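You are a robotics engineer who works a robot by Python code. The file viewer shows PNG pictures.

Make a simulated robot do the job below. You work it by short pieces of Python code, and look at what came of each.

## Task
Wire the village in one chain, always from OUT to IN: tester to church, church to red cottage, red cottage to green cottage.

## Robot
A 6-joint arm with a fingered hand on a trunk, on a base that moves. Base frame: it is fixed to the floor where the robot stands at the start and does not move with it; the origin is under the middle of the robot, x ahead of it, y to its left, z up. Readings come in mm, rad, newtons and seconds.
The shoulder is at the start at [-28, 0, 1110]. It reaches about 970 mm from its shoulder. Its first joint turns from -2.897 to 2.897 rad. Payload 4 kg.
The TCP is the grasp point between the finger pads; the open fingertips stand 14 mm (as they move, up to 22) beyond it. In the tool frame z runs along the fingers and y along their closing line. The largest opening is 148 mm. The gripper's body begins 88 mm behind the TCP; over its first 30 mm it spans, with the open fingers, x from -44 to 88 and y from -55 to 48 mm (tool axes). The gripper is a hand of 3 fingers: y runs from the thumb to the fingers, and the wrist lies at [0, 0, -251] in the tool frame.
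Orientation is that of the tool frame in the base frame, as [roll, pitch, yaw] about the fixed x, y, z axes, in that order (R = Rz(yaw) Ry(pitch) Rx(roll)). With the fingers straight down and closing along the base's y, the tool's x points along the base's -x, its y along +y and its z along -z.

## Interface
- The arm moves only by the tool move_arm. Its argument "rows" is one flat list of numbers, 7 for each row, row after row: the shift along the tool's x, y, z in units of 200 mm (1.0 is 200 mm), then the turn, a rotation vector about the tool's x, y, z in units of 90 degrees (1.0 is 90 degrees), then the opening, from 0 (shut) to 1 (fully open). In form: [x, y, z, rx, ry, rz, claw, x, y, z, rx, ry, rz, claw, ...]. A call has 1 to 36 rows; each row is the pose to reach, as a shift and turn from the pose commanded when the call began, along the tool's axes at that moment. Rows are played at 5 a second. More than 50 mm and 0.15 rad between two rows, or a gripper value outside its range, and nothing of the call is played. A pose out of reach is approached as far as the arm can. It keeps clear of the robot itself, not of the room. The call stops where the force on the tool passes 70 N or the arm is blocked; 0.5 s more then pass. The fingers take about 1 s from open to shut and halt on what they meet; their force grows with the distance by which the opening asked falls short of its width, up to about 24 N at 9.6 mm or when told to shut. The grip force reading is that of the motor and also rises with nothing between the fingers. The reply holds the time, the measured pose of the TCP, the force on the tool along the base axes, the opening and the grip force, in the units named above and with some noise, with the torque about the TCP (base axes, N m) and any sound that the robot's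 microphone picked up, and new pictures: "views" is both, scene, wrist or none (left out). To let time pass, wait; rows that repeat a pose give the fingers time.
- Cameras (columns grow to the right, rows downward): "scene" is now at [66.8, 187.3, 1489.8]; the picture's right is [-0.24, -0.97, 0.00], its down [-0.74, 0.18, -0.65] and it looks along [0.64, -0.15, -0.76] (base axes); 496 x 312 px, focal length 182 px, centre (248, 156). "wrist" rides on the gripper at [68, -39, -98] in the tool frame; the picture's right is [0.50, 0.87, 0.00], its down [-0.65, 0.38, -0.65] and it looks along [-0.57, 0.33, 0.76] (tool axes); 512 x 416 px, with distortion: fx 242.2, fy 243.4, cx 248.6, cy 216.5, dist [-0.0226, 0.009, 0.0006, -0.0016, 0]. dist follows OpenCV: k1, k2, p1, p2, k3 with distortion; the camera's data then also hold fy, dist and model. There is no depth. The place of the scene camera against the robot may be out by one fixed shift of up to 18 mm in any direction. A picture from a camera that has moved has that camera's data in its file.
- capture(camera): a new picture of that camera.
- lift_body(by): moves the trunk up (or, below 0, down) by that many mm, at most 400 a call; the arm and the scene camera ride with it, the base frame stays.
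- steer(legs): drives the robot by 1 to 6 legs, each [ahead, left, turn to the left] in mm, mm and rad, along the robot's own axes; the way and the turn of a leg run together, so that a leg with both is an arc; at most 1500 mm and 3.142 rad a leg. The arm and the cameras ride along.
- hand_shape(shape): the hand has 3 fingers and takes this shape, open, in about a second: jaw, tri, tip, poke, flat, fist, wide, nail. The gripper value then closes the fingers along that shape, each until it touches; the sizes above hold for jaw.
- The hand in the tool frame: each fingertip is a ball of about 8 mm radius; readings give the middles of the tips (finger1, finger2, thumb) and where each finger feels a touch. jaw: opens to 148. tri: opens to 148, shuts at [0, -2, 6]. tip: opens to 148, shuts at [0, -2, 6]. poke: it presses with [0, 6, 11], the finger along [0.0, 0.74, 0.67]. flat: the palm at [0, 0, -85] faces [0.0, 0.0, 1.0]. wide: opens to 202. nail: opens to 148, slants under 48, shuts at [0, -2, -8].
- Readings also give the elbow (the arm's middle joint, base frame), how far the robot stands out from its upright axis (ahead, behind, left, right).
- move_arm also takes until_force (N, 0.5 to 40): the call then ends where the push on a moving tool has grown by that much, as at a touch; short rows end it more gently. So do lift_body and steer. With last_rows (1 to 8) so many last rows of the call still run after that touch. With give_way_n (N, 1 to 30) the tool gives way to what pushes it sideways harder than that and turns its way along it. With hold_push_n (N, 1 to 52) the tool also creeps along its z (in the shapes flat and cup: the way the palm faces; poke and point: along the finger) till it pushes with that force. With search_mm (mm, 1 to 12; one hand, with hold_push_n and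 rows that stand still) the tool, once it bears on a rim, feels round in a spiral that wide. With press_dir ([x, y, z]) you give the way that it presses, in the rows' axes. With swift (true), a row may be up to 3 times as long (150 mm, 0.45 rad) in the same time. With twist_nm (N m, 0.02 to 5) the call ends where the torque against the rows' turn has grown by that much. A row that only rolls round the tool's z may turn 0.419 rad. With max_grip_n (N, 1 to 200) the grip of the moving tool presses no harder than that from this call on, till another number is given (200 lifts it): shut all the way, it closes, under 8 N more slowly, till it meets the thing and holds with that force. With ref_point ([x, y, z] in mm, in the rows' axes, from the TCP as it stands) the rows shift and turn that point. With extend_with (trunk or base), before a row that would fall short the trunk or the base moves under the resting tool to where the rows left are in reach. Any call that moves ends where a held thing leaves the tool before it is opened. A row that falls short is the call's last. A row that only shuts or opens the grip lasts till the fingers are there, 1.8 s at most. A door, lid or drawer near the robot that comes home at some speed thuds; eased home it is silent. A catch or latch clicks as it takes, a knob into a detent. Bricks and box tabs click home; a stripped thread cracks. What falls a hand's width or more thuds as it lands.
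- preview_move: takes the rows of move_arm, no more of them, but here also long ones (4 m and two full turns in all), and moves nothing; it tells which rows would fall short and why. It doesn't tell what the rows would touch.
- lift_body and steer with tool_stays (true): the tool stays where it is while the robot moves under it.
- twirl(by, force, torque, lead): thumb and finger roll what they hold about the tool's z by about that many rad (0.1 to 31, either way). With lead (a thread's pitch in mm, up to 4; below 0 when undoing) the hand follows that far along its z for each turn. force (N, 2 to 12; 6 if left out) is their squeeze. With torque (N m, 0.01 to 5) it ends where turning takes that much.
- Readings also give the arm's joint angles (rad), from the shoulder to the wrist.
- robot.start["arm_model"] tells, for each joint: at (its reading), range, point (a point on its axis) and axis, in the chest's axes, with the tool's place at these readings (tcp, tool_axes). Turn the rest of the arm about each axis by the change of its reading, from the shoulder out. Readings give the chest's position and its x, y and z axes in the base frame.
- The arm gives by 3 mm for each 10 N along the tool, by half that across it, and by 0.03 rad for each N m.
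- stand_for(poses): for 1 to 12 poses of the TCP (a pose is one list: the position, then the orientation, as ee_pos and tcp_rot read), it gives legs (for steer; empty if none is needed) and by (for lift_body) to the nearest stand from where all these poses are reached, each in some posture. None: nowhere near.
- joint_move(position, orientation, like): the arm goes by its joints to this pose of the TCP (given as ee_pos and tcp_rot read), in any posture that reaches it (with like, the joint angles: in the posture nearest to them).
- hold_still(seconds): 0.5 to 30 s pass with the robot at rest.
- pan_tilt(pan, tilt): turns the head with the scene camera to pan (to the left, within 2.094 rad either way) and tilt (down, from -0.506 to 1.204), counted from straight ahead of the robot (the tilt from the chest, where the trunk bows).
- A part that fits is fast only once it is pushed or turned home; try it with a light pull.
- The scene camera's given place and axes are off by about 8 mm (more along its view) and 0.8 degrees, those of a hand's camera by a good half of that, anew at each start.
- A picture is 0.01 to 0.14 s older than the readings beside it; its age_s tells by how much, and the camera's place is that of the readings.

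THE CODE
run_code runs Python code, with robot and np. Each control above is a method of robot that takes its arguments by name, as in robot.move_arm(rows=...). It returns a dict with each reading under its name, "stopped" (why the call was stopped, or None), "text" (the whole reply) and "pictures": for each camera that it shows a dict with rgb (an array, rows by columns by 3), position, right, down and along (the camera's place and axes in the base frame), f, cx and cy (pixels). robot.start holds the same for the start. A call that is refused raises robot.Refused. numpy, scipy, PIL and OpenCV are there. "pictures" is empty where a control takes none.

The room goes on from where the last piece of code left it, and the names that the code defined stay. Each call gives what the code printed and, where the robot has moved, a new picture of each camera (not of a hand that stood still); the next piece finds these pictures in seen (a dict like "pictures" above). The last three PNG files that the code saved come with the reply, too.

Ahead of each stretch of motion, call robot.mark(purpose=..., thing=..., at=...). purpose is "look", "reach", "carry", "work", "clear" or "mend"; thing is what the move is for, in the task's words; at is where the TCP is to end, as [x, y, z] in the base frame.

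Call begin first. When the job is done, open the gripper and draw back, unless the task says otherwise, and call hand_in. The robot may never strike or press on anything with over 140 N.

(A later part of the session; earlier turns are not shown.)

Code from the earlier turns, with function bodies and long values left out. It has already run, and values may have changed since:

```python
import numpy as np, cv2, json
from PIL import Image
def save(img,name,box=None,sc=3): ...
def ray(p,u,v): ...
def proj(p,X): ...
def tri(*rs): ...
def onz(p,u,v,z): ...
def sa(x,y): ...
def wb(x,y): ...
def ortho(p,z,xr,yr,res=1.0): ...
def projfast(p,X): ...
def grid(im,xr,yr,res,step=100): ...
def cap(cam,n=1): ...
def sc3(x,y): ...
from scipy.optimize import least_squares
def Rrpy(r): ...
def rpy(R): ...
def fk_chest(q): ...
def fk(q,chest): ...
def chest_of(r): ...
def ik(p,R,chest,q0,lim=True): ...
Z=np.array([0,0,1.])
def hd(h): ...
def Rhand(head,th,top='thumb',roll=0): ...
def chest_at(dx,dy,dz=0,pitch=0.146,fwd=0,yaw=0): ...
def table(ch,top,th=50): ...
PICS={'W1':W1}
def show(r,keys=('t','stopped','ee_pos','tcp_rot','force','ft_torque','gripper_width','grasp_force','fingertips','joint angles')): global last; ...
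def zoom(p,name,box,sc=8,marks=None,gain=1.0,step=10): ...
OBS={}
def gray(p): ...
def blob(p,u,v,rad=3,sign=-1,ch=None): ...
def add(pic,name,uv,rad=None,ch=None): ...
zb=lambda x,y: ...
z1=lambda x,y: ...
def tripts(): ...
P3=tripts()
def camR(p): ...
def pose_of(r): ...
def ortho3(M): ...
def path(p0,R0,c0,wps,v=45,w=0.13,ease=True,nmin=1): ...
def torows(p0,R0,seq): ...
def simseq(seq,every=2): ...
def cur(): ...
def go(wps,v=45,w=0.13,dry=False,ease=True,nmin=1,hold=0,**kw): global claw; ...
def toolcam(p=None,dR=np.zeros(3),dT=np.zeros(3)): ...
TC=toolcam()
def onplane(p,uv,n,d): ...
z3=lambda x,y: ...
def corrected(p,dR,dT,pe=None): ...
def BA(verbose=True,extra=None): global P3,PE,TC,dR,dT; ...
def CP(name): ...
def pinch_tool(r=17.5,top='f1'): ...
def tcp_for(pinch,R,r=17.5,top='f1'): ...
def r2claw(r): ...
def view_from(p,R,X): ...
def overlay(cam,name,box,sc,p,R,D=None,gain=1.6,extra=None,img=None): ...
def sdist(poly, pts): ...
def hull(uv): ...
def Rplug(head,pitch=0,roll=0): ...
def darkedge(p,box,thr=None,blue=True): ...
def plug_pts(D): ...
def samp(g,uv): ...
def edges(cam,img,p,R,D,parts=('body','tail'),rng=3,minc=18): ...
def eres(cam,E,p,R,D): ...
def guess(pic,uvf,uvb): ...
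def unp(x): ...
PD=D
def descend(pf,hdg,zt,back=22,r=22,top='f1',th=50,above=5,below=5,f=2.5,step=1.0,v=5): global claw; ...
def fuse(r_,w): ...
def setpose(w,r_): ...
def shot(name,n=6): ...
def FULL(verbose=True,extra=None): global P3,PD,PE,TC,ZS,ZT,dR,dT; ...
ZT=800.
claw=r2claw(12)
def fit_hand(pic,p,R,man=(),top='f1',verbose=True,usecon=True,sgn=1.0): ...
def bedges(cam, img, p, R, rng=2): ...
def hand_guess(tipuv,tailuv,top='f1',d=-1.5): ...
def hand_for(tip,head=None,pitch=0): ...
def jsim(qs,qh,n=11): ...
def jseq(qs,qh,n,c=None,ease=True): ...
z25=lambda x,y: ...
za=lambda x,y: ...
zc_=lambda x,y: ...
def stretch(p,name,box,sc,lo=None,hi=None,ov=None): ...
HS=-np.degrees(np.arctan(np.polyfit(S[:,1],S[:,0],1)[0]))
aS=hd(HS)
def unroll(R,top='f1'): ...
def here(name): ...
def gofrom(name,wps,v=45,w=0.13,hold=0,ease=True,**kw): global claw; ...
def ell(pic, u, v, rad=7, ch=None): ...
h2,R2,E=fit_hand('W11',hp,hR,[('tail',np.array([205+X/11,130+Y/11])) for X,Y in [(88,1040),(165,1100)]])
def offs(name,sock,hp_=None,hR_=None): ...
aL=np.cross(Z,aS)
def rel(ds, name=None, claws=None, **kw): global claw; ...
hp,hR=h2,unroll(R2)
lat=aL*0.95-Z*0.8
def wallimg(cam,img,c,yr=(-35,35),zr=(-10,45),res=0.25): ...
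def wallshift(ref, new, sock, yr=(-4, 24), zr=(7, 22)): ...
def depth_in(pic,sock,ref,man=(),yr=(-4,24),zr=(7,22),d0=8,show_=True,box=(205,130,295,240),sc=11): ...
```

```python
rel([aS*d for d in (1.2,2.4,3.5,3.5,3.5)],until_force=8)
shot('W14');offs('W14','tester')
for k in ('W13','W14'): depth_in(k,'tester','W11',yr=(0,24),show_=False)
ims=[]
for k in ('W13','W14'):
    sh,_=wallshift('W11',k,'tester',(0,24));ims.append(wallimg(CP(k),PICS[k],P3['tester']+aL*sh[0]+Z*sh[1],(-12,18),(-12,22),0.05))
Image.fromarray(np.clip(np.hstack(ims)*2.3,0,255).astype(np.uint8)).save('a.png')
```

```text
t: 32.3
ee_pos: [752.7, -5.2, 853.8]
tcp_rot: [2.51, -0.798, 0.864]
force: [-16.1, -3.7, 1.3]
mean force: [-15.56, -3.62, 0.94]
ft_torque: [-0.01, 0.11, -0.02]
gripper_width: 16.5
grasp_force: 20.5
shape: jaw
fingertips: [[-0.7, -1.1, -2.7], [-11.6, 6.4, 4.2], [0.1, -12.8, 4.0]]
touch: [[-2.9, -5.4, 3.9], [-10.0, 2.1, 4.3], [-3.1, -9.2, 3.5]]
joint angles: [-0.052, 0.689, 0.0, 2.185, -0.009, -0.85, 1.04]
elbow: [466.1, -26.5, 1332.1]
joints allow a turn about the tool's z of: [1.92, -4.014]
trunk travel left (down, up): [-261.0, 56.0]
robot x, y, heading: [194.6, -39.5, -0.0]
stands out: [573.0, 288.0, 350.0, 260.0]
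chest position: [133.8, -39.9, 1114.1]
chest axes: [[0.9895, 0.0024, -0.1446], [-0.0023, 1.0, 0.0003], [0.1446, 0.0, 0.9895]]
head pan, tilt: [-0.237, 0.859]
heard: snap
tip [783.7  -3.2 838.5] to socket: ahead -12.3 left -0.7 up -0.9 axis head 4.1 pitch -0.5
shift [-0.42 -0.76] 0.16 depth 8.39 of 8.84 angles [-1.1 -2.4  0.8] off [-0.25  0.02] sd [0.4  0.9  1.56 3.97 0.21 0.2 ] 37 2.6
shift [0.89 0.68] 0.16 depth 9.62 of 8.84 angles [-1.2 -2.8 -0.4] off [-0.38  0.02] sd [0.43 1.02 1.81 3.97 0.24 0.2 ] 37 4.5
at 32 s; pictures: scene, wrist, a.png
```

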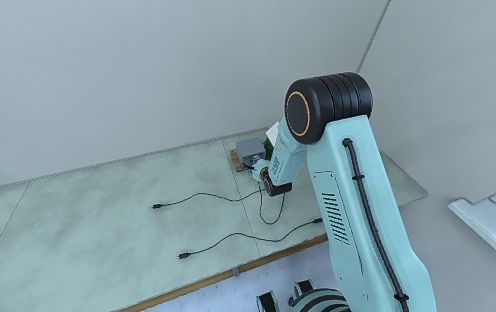

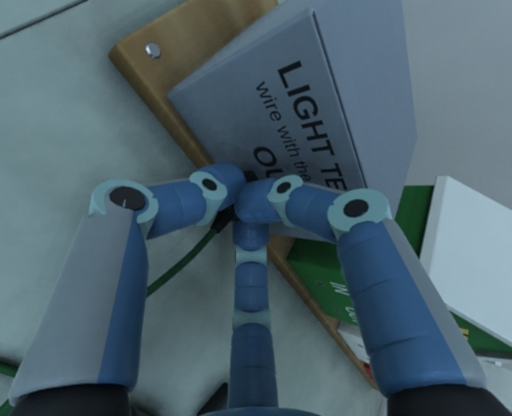

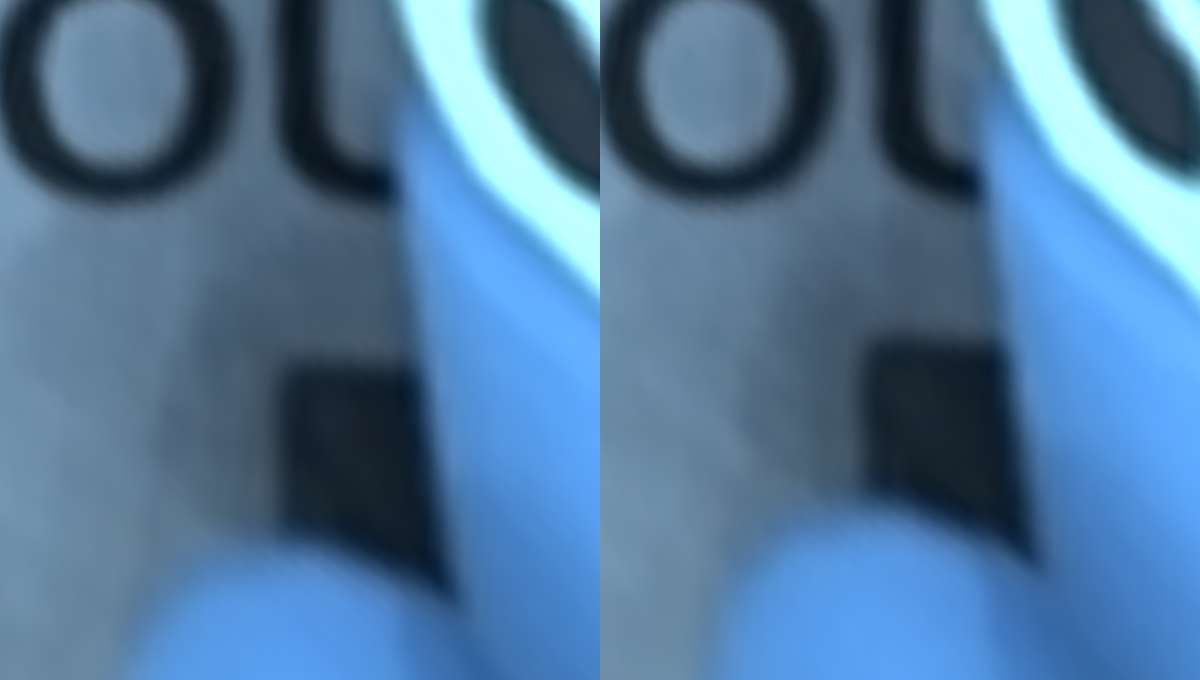

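```python
rel([-aS*d for d in (3.5,6.5,8.3,9.3,9.3,9.3)])
shot('W15');y=depth_in('W15','tester','W11',yr=(0,24),d0=9)
```

```text
t: 34.0
ee_pos: [749.6, -5.0, 853.0]
tcp_rot: [2.501, -0.805, 0.871]
force: [-2.6, -1.8, -0.4]
mean force: [-0.92, -2.2, -0.51]
ft_torque: [0.0, 0.0, -0.04]
gripper_width: 14.9
grasp_force: 18.2
shape: jaw
fingertips: [[-0.7, -1.1, -2.7], [-11.1, 7.2, 5.0], [0.1, -12.8, 4.0]]
touch: [[-3.4, -3.3, 5.8], [-8.7, 3.1, 4.4], [-2.0, -7.7, 4.5]]
joint angles: [-0.052, 0.691, 0.0, 2.196, -0.01, -0.873, 1.04]
elbow: [466.1, -26.5, 1332.1]
joints allow a turn about the tool's z of: [1.92, -4.014]
trunk travel left (down, up): [-261.0, 56.0]
robot x, y, heading: [194.6, -39.5, -0.0]
stands out: [572.0, 287.0, 350.0, 260.0]
chest position: [134.0, -40.4, 1114.5]
chest axes: [[0.9893, 0.0024, -0.1459], [-0.0023, 1.0, 0.0002], [0.1459, 0.0002, 0.9893]]
head pan, tilt: [-0.237, 0.859]
shift [ 0.3  -0.21] 0.16 depth 9.22 of 8.84 angles [-1.  -2.8  0.4] off [-0.16 -0.01] sd [0.32 0.92 1.45 3.48 0.18 0.19] 36 2.9
at 34 s; pictures: scene, wrist, a.png
```

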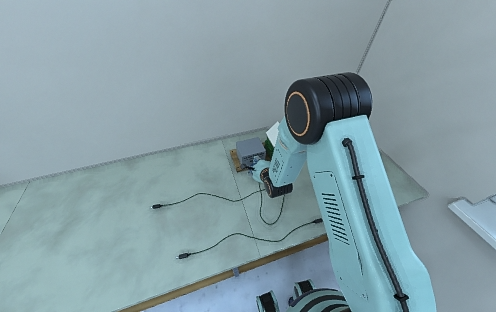

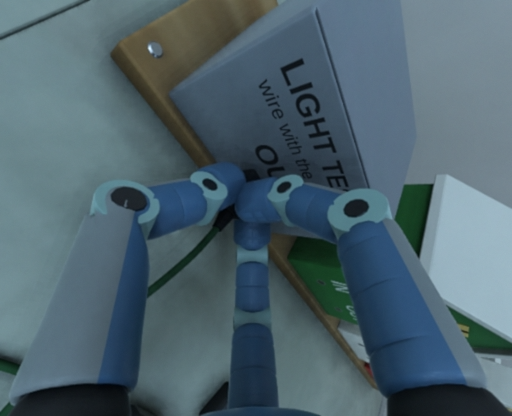

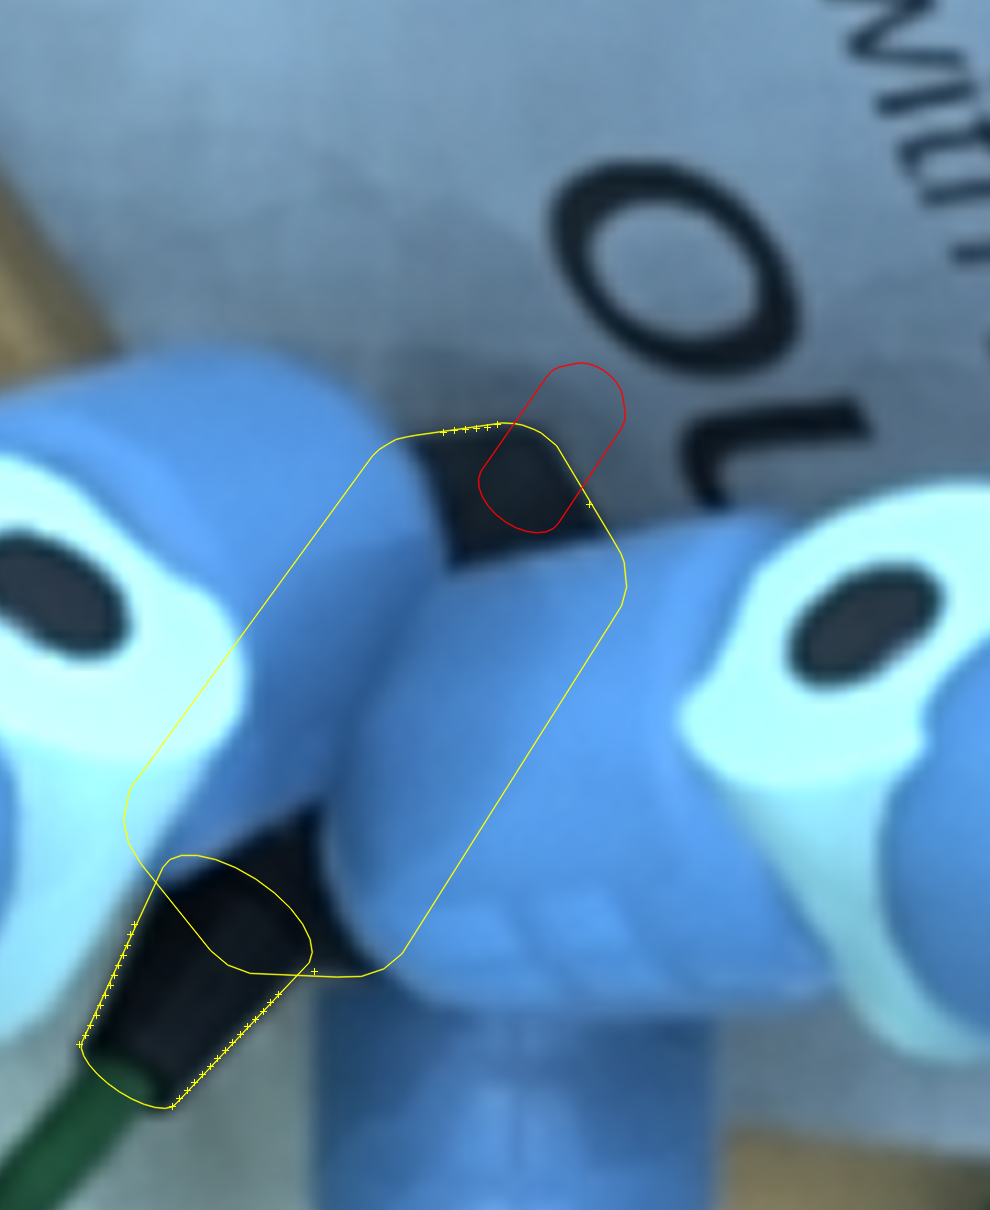

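```python
rel([-aS*d-aL*l for d,l in ((1.5,.4),(2.7,.8),(2.7,.8),(2.7,.8))])
shot('W16');y=depth_in('W16','tester','W11',yr=(0,24),d0=9)
```

```text
t: 35.3
ee_pos: [748.9, -5.6, 852.7]
tcp_rot: [2.5, -0.806, 0.872]
force: [3.5, 0.4, -0.7]
mean force: [3.09, -0.16, -0.91]
ft_torque: [0.03, -0.02, 0.01]
gripper_width: 14.6
grasp_force: 16.9
shape: jaw
fingertips: [[0.2, -0.4, -3.9], [-11.1, 7.2, 5.0], [-0.1, -12.5, 5.3]]
touch: [[-4.2, -2.5, 6.0], [-9.5, 2.3, 5.0], [-1.9, -7.8, 5.3]]
joint angles: [-0.051, 0.693, 0.0, 2.201, -0.014, -0.883, 1.042]
elbow: [468.6, -27.3, 1331.7]
joints allow a turn about the tool's z of: [1.92, -4.014]
trunk travel left (down, up): [-261.0, 56.0]
robot x, y, heading: [194.7, -39.5, -0.0]
stands out: [572.0, 287.0, 350.0, 260.0]
chest position: [134.4, -40.2, 1114.6]
chest axes: [[0.9892, 0.0023, -0.1463], [-0.0024, 1.0, 0.0], [0.1463, 0.0003, 0.9892]]
head pan, tilt: [-0.237, 0.859]
shift [0.1  0.19] 0.15 depth 9.02 of 8.84 angles [-0.8 -3.3  0. ] off [-0.26  0.  ] sd [0.33 0.82 1.29 3.09 0.18 0.18] 39 3.2
at 35 s; pictures: scene, wrist, a.png
```

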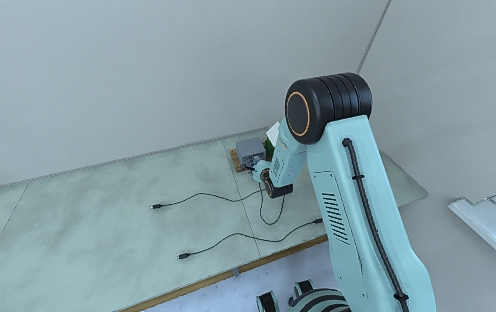

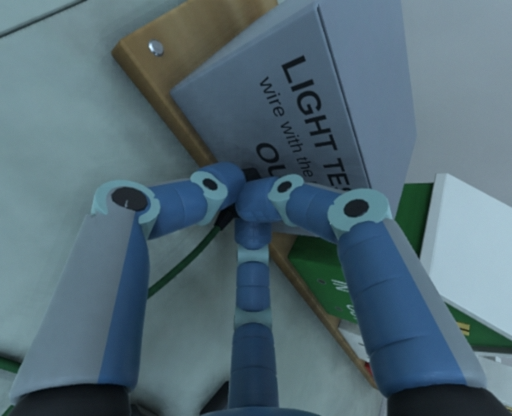

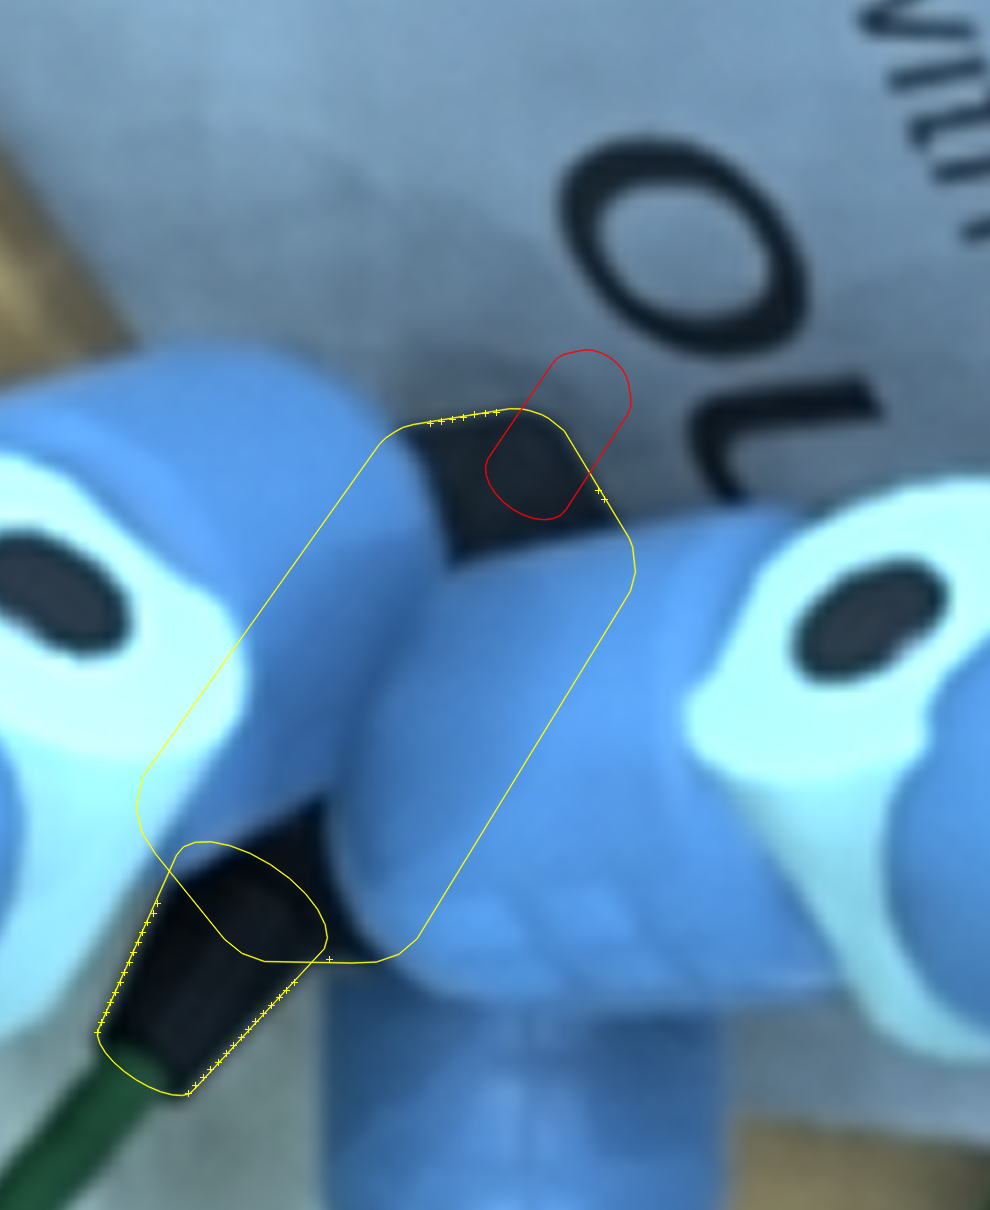

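```python
ZP=ZT+6.5
for k in ('W10','W11','W16'):
    Image.fromarray(grid(ortho(CP(k),ZP,(560,760),(-200,0),0.25),(560,760),(-200,0),0.25,20)).save({'W10':'a','W11':'b','W16':'c'}[k]+'.png')
```

```text
at 35 s; pictures: a.png, b.png, c.png
```

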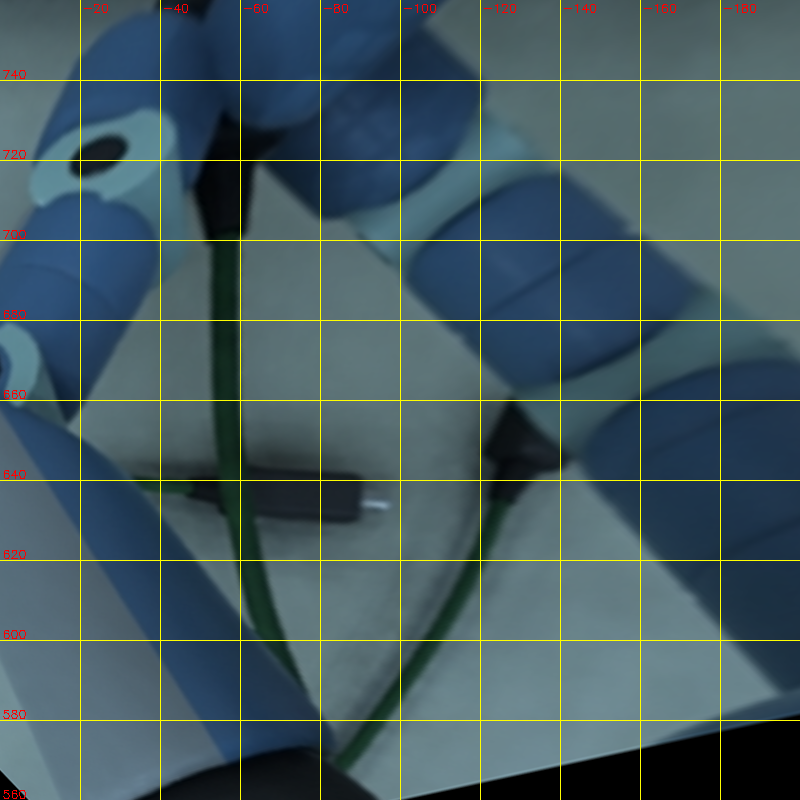

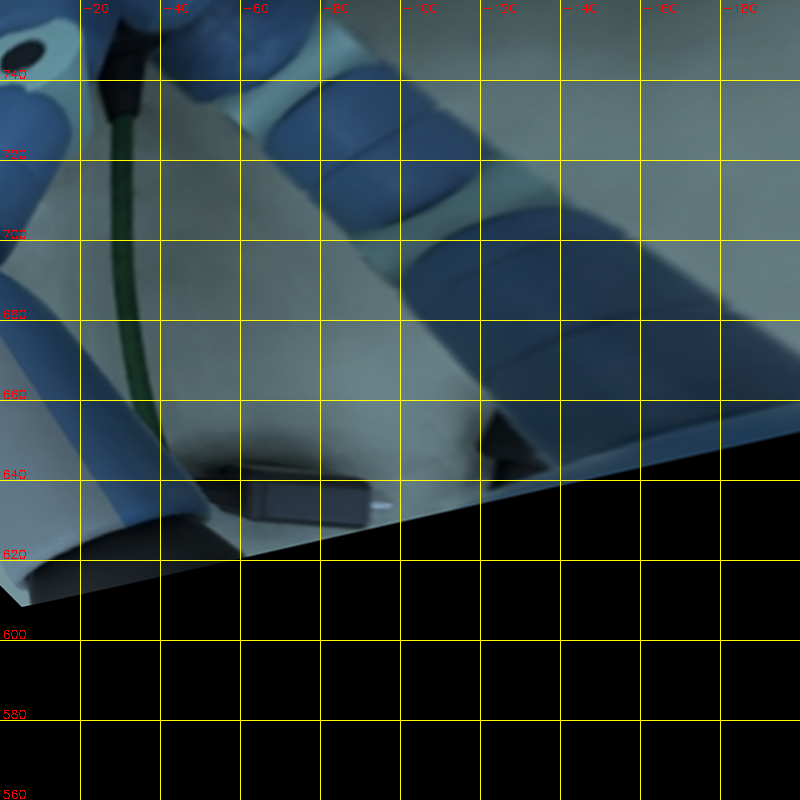

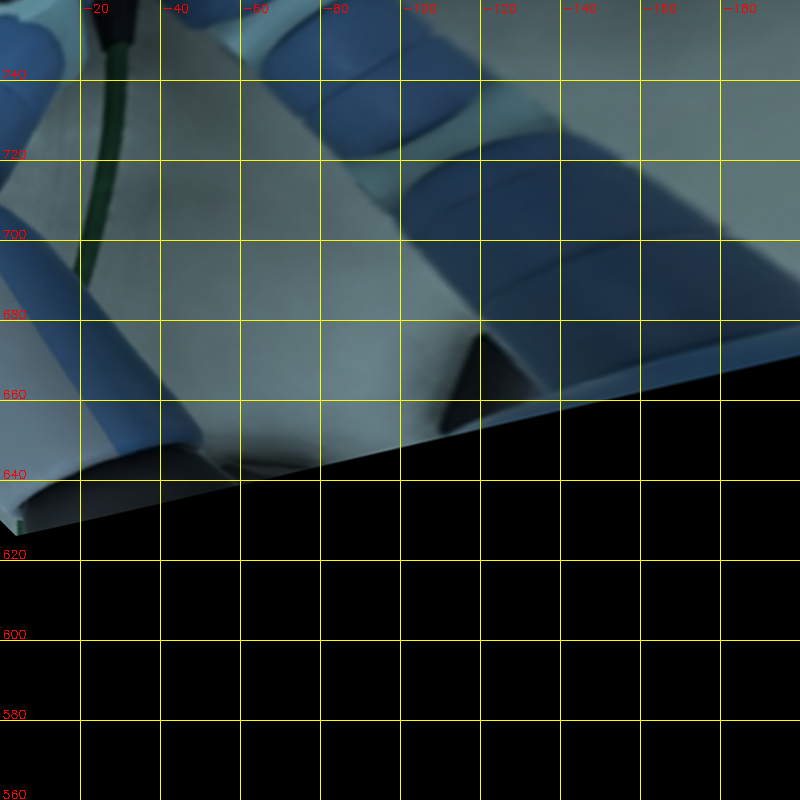

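```python
def hover_pose(pf,hdg,back=22,up=35,left=5,r=24,th=50):
    a=hd(hdg);R=Rhand(hdg,th,'f1');pin=np.array([pf[0],pf[1],ZT+10])-a*(23+back)+Z*up+np.cross(Z,a)*left
    return tcp_for(pin,R,r),R
def plugview(p,R,pf,hdg):
    a=hd(hdg);return view_from(p,R,np.array([[pf[0],pf[1],ZP]-a*d for d in (-9,0,15,30,40)])).round().tolist()
for b,u,l in ((22,32,0),(20,40,8),(15,45,14),(20,50,16)):
    p_,R_=hover_pose((676,-128),-22,b,u,l);print(b,u,l,p_.round(),plugview(p_,R_,(676,-128),-22),ik(p_,R_,chest_of(last),last['joint angles'])[0].round(2))
def release_seq(p0,R0):
    return [(p0,R0,r2claw(16)),(p0-aS*1.5,R0,r2claw(19)),(p0-aS*4.5+Z*2,R0,r2claw(21.5)),(p0-aS*10+Z*9,R0,r2claw(23)),(p0-aS*19+Z*23,R0,r2claw(24))]
p0,R0=cur();seq=release_seq(p0,R0)
ph,Rh=hover_pose((676,-128),-22,20,42,10)
seq+=path(*seq[-1],[(np.array([690,-45,900.]),Rhand(-6,52,'f1'),r2claw(24)),(ph,Rh,r2claw(24))],v=32)
simseq(seq);rows=torows(p0,R0,seq);print(robot.preview_move(rows=rows)['text'])
```

```text
22 32 0 [ 637. -112.  854.] [[246.0, 144.0], [239.0, 152.0], [226.0, 166.0], [213.0, 182.0], [203.0, 192.0]] [ 0.    0.59  0.    2.47  0.36 -0.93  1.08]
20 40 8 [ 642. -106.  862.] [[243.0, 155.0], [236.0, 163.0], [224.0, 177.0], [211.0, 192.0], [202.0, 202.0]] [-0.02  0.56  0.    2.46  0.4  -0.9   1.06]
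15 45 14 [ 649. -102.  867.] [[239.0, 166.0], [232.0, 174.0], [220.0, 187.0], [208.0, 202.0], [199.0, 212.0]] [-0.03  0.55  0.    2.45  0.42 -0.87  1.04]
20 50 16 [645. -98. 872.] [[240.0, 164.0], [233.0, 171.0], [222.0, 184.0], [210.0, 198.0], [202.0, 208.0]] [-0.04  0.53  0.    2.46  0.43 -0.87  1.04]
0 [749.  -6. 853.] [-0.05  0.69  0.    2.2  -0.01 -0.88  1.04] 0.0 wrist [541. -20. 992.]
2 [744.  -6. 855.] [-0.05  0.69  0.    2.22 -0.01 -0.89  1.04] 0.0 wrist [536. -20. 994.]
4 [730.  -7. 876.] [-0.05  0.62  0.    2.28 -0.01 -0.88  1.04] 0.0 wrist [ 522.  -21. 1015.]
6 [706. -28. 895.] [-0.05  0.52  0.    2.36  0.1  -0.82  1.03] 0.0 wrist [ 504.  -22. 1043.]
8 [672. -66. 896.] [-0.04  0.47  0.    2.43  0.27 -0.81  1.01] 0.0 wrist [ 480.  -26. 1053.]
10 [646. -99. 870.] [-0.03  0.54  0.    2.46  0.39 -0.88  1.05] 0.0 wrist [ 466.  -31. 1031.]
11 [ 643. -104.  864.] [-0.02  0.55  0.    2.46  0.41 -0.9   1.05] 0.0 wrist [ 464.  -32. 1026.]
every row is in reach
fingertips at the last pose, as now bent (base frame): [[639.0, -102.0, 867.0], [636.0, -113.0, 857.0], [645.0, -92.0, 857.0]]
at 35 s; pictures: scene, wrist
```

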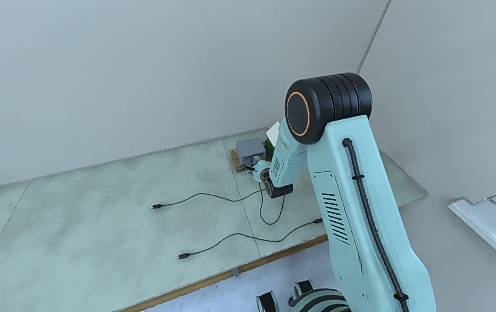

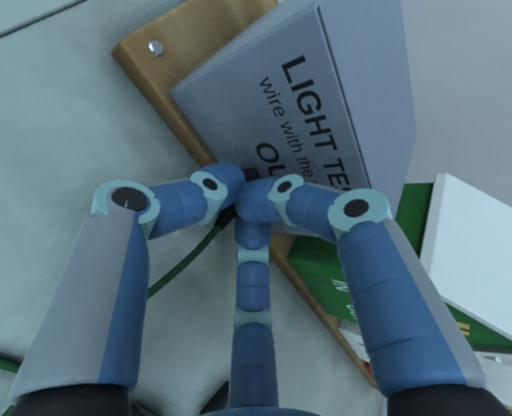

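```python
def play(p0,R0,seq,**kw):
    global claw
    r=robot.move_arm(rows=torows(p0,R0,seq),**kw);claw=seq[-1][2];show(r);return r
def fl(v): return [float(x) for x in v]
def release(thing):
    p0,R0=cur();seq=release_seq(p0,R0);robot.mark(purpose='clear',thing=thing,at=fl(seq[-1][0]));return play(p0,R0,seq)
release('plug in the tester OUT');shot('W17')
robot.mark(purpose='reach',thing='other plug of the first cable',at=[657,-120,821])
go([(np.array([690,-45,897.]),Rhand(-6,52,'f1'),r2claw(24)),(ph,Rh,r2claw(24))],v=34)
shot('W18');save(PICS['W17']['rgb'],'a.png',None,2);save(PICS['W18']['rgb'],'b.png',None,2.5)
```

```text
t: 36.8
ee_pos: [728.8, -6.2, 876.8]
tcp_rot: [2.502, -0.806, 0.872]
force: [0.0, -0.2, 0.1]
ft_torque: [0.01, -0.01, 0.01]
gripper_width: 32.5
grasp_force: 0.0
shape: jaw
fingertips: [[20.4, 11.9, 5.2], [-20.5, 11.8, 5.3], [0.1, -23.2, 6.4]]
joint angles: [-0.049, 0.611, 0.0, 2.283, -0.016, -0.881, 1.042]
elbow: [448.8, -25.1, 1357.3]
joints allow a turn about the tool's z of: [1.92, -4.014]
trunk travel left (down, up): [-261.0, 56.0]
robot x, y, heading: [194.6, -39.5, -0.0]
stands out: [564.0, 287.0, 350.0, 260.0]
chest position: [134.0, -40.2, 1114.5]
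chest axes: [[0.9893, 0.0023, -0.146], [-0.0024, 1.0, 0.0], [0.146, 0.0004, 0.9893]]
head pan, tilt: [-0.237, 0.859]
t: 38.4
ee_pos: [640.9, -103.0, 862.5]
tcp_rot: [2.6, -0.728, 0.35]
force: [-0.6, 0.7, -0.1]
ft_torque: [-0.01, -0.01, -0.03]
gripper_width: 32.7
grasp_force: 0.0
shape: jaw
fingertips: [[20.4, 11.9, 5.2], [-20.5, 11.8, 5.3], [0.1, -23.2, 6.4]]
joint angles: [-0.028, 0.557, 0.0, 2.466, 0.41, -0.904, 1.056]
elbow: [435.8, -34.0, 1370.7]
joints allow a turn about the tool's z of: [1.92, -4.014]
trunk travel left (down, up): [-261.0, 56.0]
robot x, y, heading: [194.6, -39.5, -0.0]
stands out: [481.0, 287.0, 350.0, 260.0]
chest position: [134.0, -40.3, 1114.5]
chest axes: [[0.9893, 0.0024, -0.146], [-0.0024, 1.0, 0.0001], [0.146, 0.0002, 0.9893]]
head pan, tilt: [-0.237, 0.859]
at 38 s; pictures: scene, wrist, a.png, b.png
```

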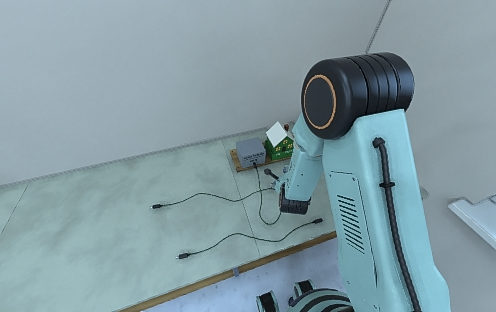

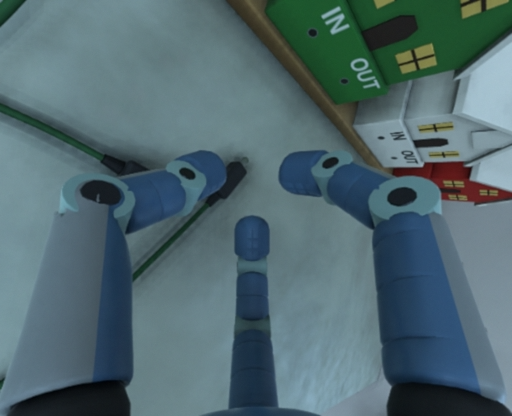

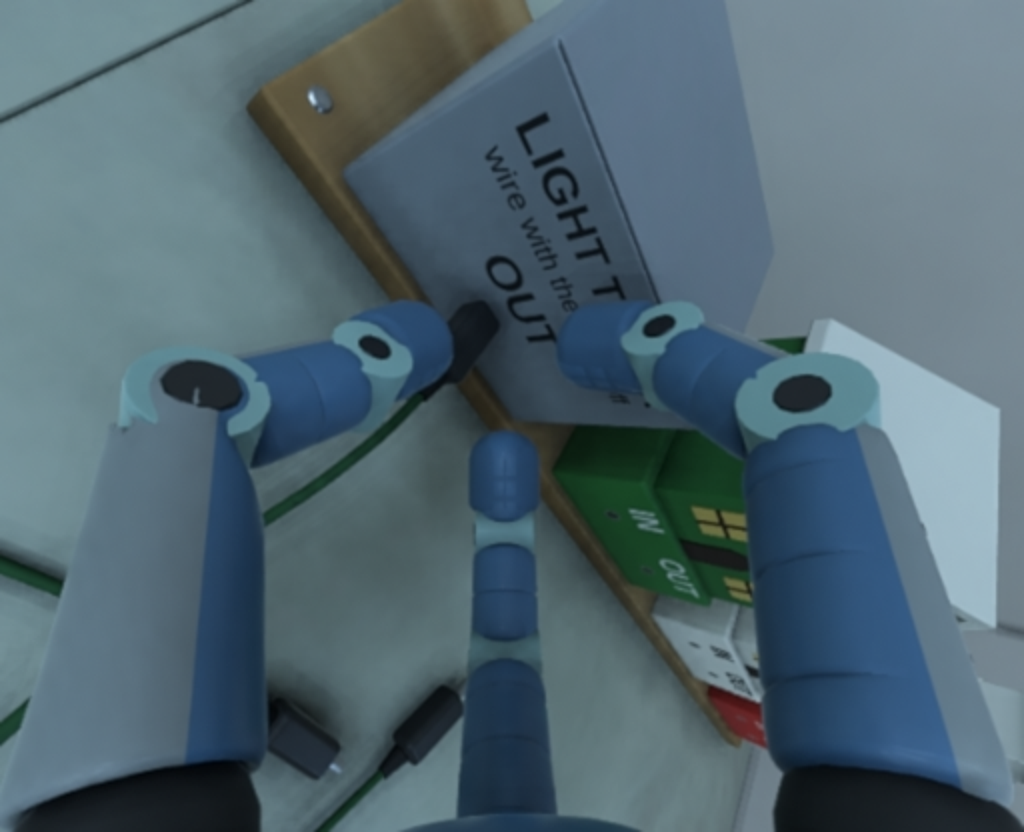

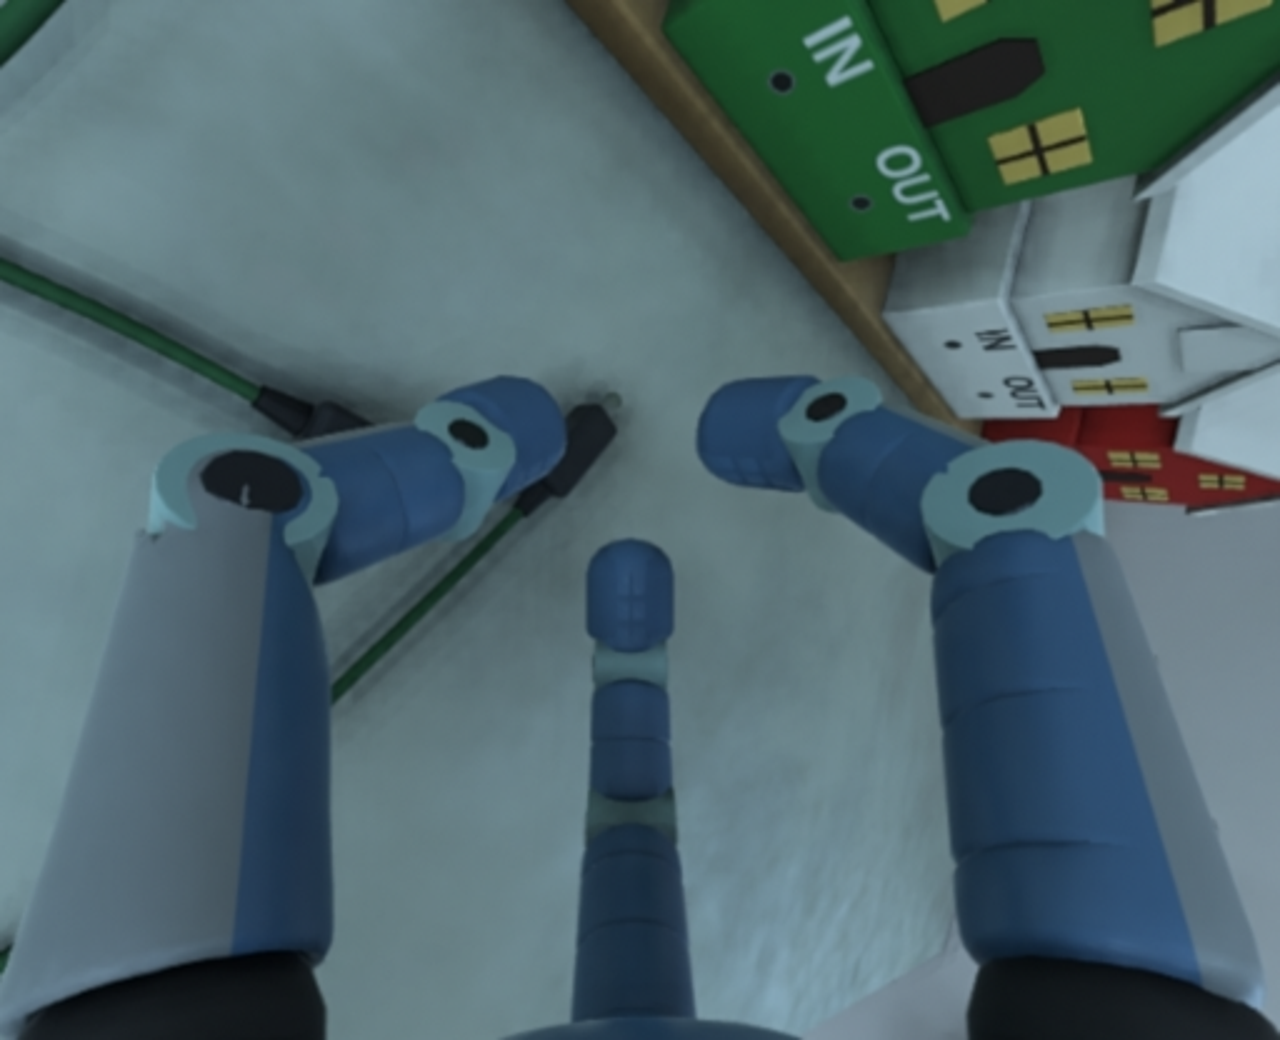

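```python
def auto(pic,names):
    for n,rad,ch in names:
        uv=proj(CP(pic),P3[n])[0];OBS[(pic,n)]=ell(pic,*blob(PICS[pic],*uv,rad,ch=ch),rad,ch);print(pic,n,(np.array(OBS[(pic,n)])-uv).round(1))
auto('W18',[('grIN',7,1),('grOUT',6,1),('chIN',5,None),('chOUT',3.5,None)]);auto('W17',[('grIN',4,1),('chIN',3,None)])
def fit_table(pics,x0,free=False,name='a.png',box=None):
    x=np.r_[x0,0,0,0.][:6]
    def pose(x):
        R=Rplug(x[2],x[3],x[4]);return np.array([x[0],x[1],ZT+PD['H']/2+x[5]]),R
    cams={p:CP(p) for p in pics}
    for it in range(5):
        EE={p:edges(cams[p],PICS[p],*pose(x),PD,rng=4 if it<2 else 1.5,minc=10) for p in pics}
        sg=np.array([3,15,2]) if free else np.array([.01,.01,.01])
        o=least_squares(lambda x:np.r_[np.concatenate([eres(cams[p],E,*pose(x),PD) for p,E in EE.items()])/.4,x[3:]/sg],x,loss='soft_l1',f_scale=1.5);x=o.x
    print('plug',x.round(1),'cost',round(o.cost,1),[len(E) for E in EE.values()])
    p=pics[-1];c=proj(cams[p],pose(x)[0]-pose(x)[1][:,0]*15)[0].astype(int)
    if name: overlay(cams[p],name,box or (c[0]-40,c[1]-40,c[0]+40,c[1]+40),11,*pose(x),extra=[uv for _,uv in EE[p]],gain=2)
    return x
def guess_on(pic,uvf,uvt):
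    f=onz(CP(pic),*uvf,ZP);b=onz(CP(pic),*uvt,ZP);a=(f-b)/np.linalg.norm(f-b);f=b+a*39.7;return [f[0],f[1],np.degrees(np.arctan2(a[1],a[0]))]
g=guess_on('W18',z25(613,398),z25(521,511));print(g)
fit_table(['W17','W18'],g,True,None);fit_table(['W17'],g,False,'b.png');xp=fit_table(['W18'],g)
zoom(PICS['W18'],'c.png',(360,0,512,215),6,gain=1.5,marks=[proj(CP('W18'),P3[n])[0] for n in ('grWR','chWL','chWR','chIN','chOUT','grWT')]);
```

```text
W18 grIN [-0.1  0.1]
W18 grOUT [-0.1  0.4]
W18 chIN [-0.1  0.2]
W18 chOUT [-0.1  0.2]
W17 grIN [ 0.  -0.6]
W17 chIN [-0.  -0.1]
[np.float64(676.0704184581099), np.float64(-130.62622129530115), np.float64(-20.928437171077537)]
plug [ 675.9 -131.   -22.3   -0.9   -0.1   -0.2] cost 11.5 [109, 72]
plug [ 676.1 -131.   -21.6   -0.    -0.    -0. ] cost 4.3 [111]
plug [ 675.7 -130.7  -21.8    0.    -0.    -0. ] cost 2.4 [73]
at 38 s; pictures: b.png, a.png, c.png
```

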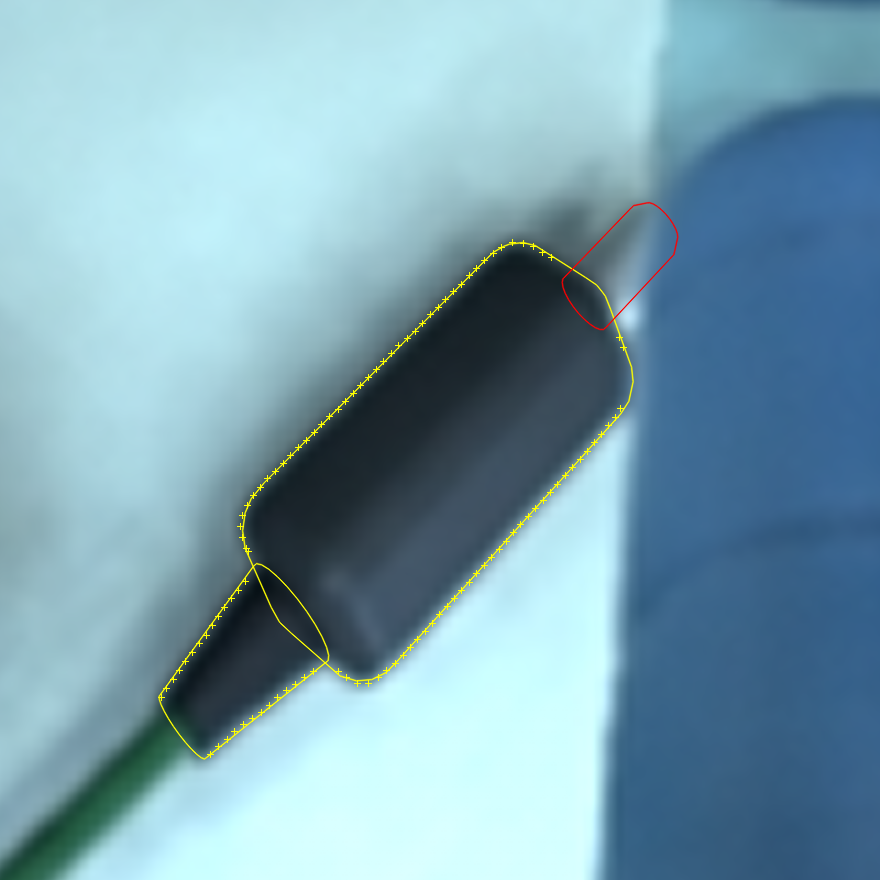

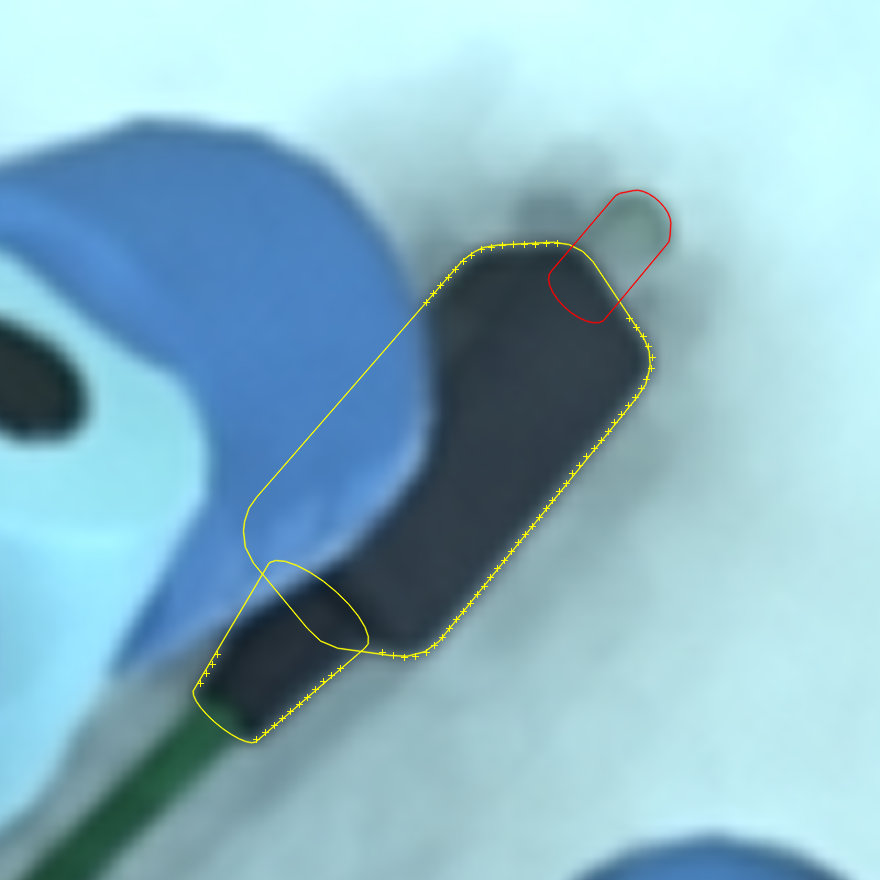

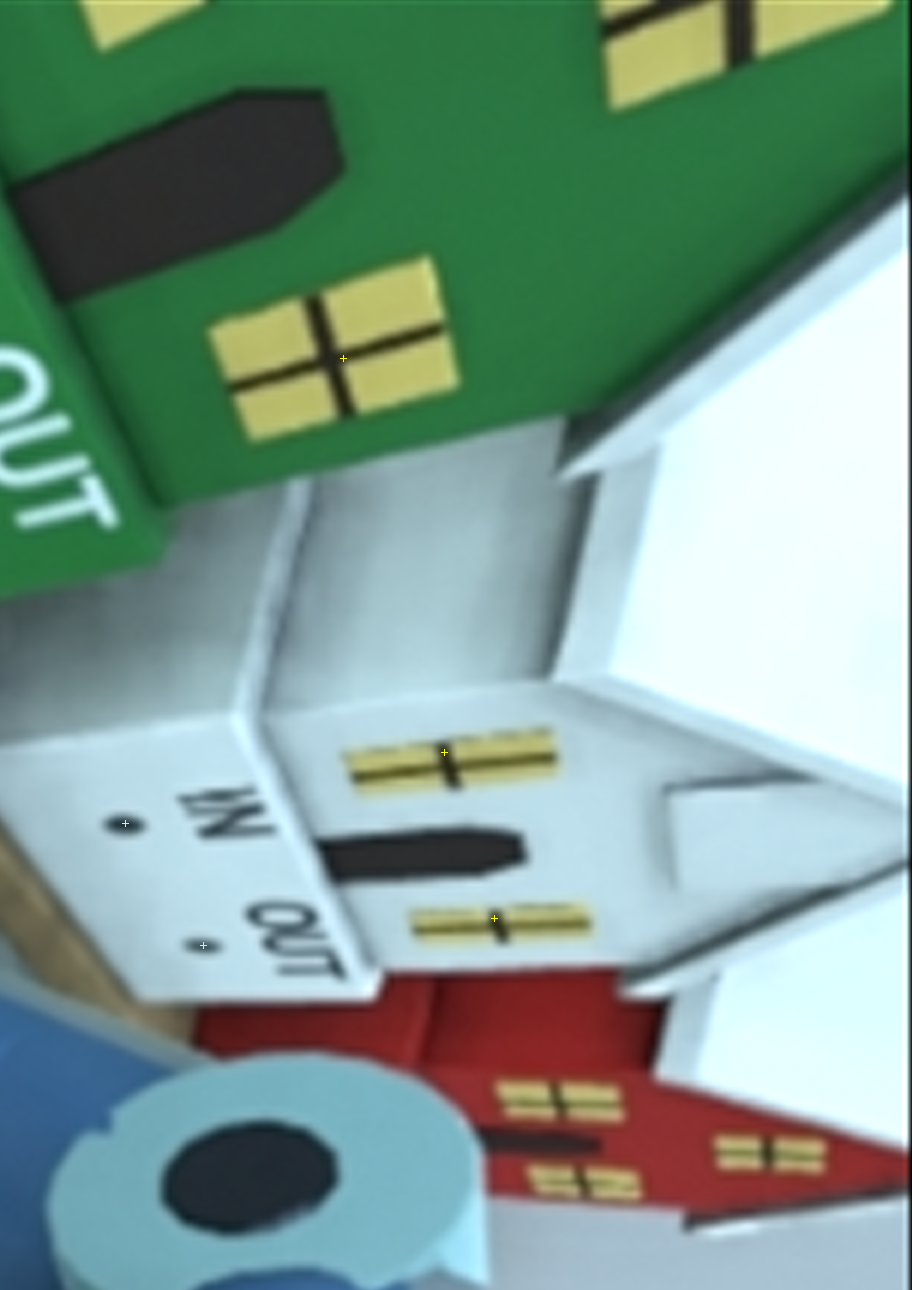

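```python
def setdown(pic,xp,back=23.2,r=22,th=50,zt=809.3):
    a=hd(xp[2]);R=Rhand(xp[2],th,'f1');pin=np.array([xp[0],xp[1],zt])-a*back;t=tcp_for(pin,R,r)
    gofrom(pic,[(t+Z*13-a*3,R,r2claw(r+1)),(t,R,r2claw(r))],v=14,w=0.06)
def pinch_err(pic,xp,back=23.2,r=22):
    p,R=here(pic);now=p+R@pinch_tool(r);a=hd(xp[2]);d=np.array([xp[0],xp[1],809.0])-a*back-now
    print('pinch',now.round(1),'err ahead %.1f left %.1f up %.1f'%(d@a,d@np.cross(Z,a),d[2]));return d
setdown('W18',xp);shot('W19');xp2=fit_table(['W19'],xp[:3]);d=pinch_err('W19',xp2)
```

```text
t: 39.9
ee_pos: [656.5, -123.2, 823.0]
tcp_rot: [2.607, -0.722, 0.343]
force: [0.9, -0.8, 2.8]
ft_torque: [0.12, 0.01, 0.01]
gripper_width: 27.3
grasp_force: 0.1
shape: jaw
fingertips: [[19.1, 11.3, 5.2], [-19.3, 11.5, 5.6], [-0.4, -20.4, 6.5]]
touch: [-, -, [-8.6, -37.0, -14.0]]
joint angles: [0.035, 0.689, 0.0, 2.381, 0.332, -0.937, 1.084]
elbow: [465.9, -45.8, 1329.2]
joints allow a turn about the tool's z of: [1.92, -4.014]
trunk travel left (down, up): [-261.0, 56.0]
robot x, y, heading: [194.7, -39.5, -0.0]
stands out: [495.0, 287.0, 350.0, 260.0]
chest position: [134.0, -40.1, 1114.6]
chest axes: [[0.9893, 0.0023, -0.1459], [-0.0024, 1.0, -0.0001], [0.1459, 0.0004, 0.9893]]
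head pan, tilt: [-0.237, 0.859]
plug [ 675.9 -130.6  -21.5    0.    -0.    -0. ] cost 11.0 [89]
pinch [ 653.4 -121.9  810.7] err ahead 1.0 left 0.1 up -1.7
at 40 s; pictures: scene, wrist, a.png
```

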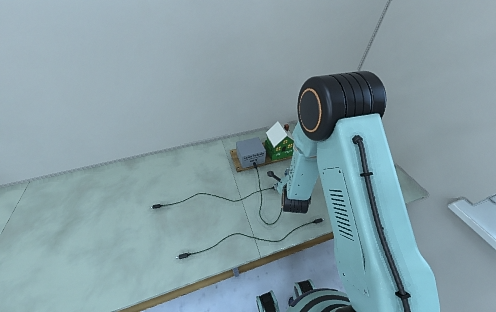

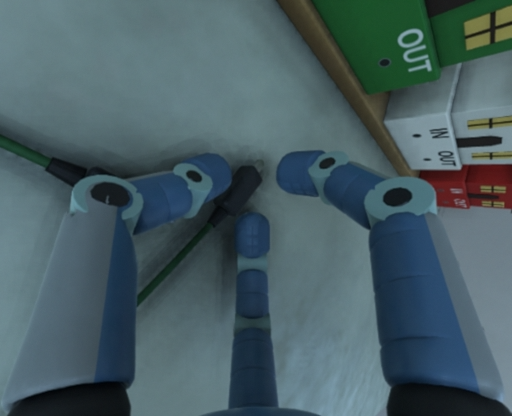

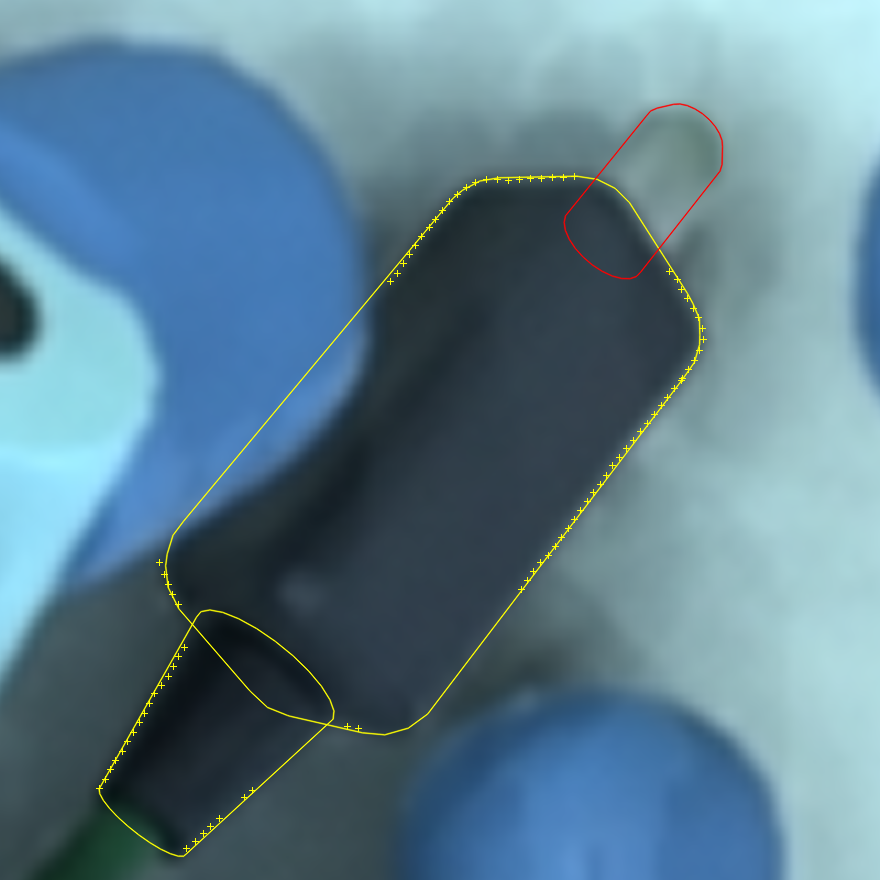

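```python
p,R=here('W19');print('touch',p+R@np.array(last['touch'][2]),'tips',(p+np.array(last['fingertips'])@R.T).round(1).tolist(),'joint',p+R@np.array([0,-37,-13.]))
g=guess_on('W17',(336/2-.25,768/2-.25),(255/2,690/2));xm=fit_table(['W10','W17'],[635,-88,-96],name='a.png')
overlay(CP('W19'),'b.png',(0,120,260,280),5,np.array([xm[0],xm[1],ZP]),Rplug(xm[2]));
```

```text
touch [640.793 -86.766 812.18 ] tips [[672.6, -129.9, 836.5], [645.8, -139.9, 811.0], [660.6, -105.9, 810.7]] joint [647.583 -84.882 817.212]
plug [635.1 -87.1 -94.3   0.   -0.   -0. ] cost 173.7 [81, 83]
at 40 s; pictures: a.png, b.png
```

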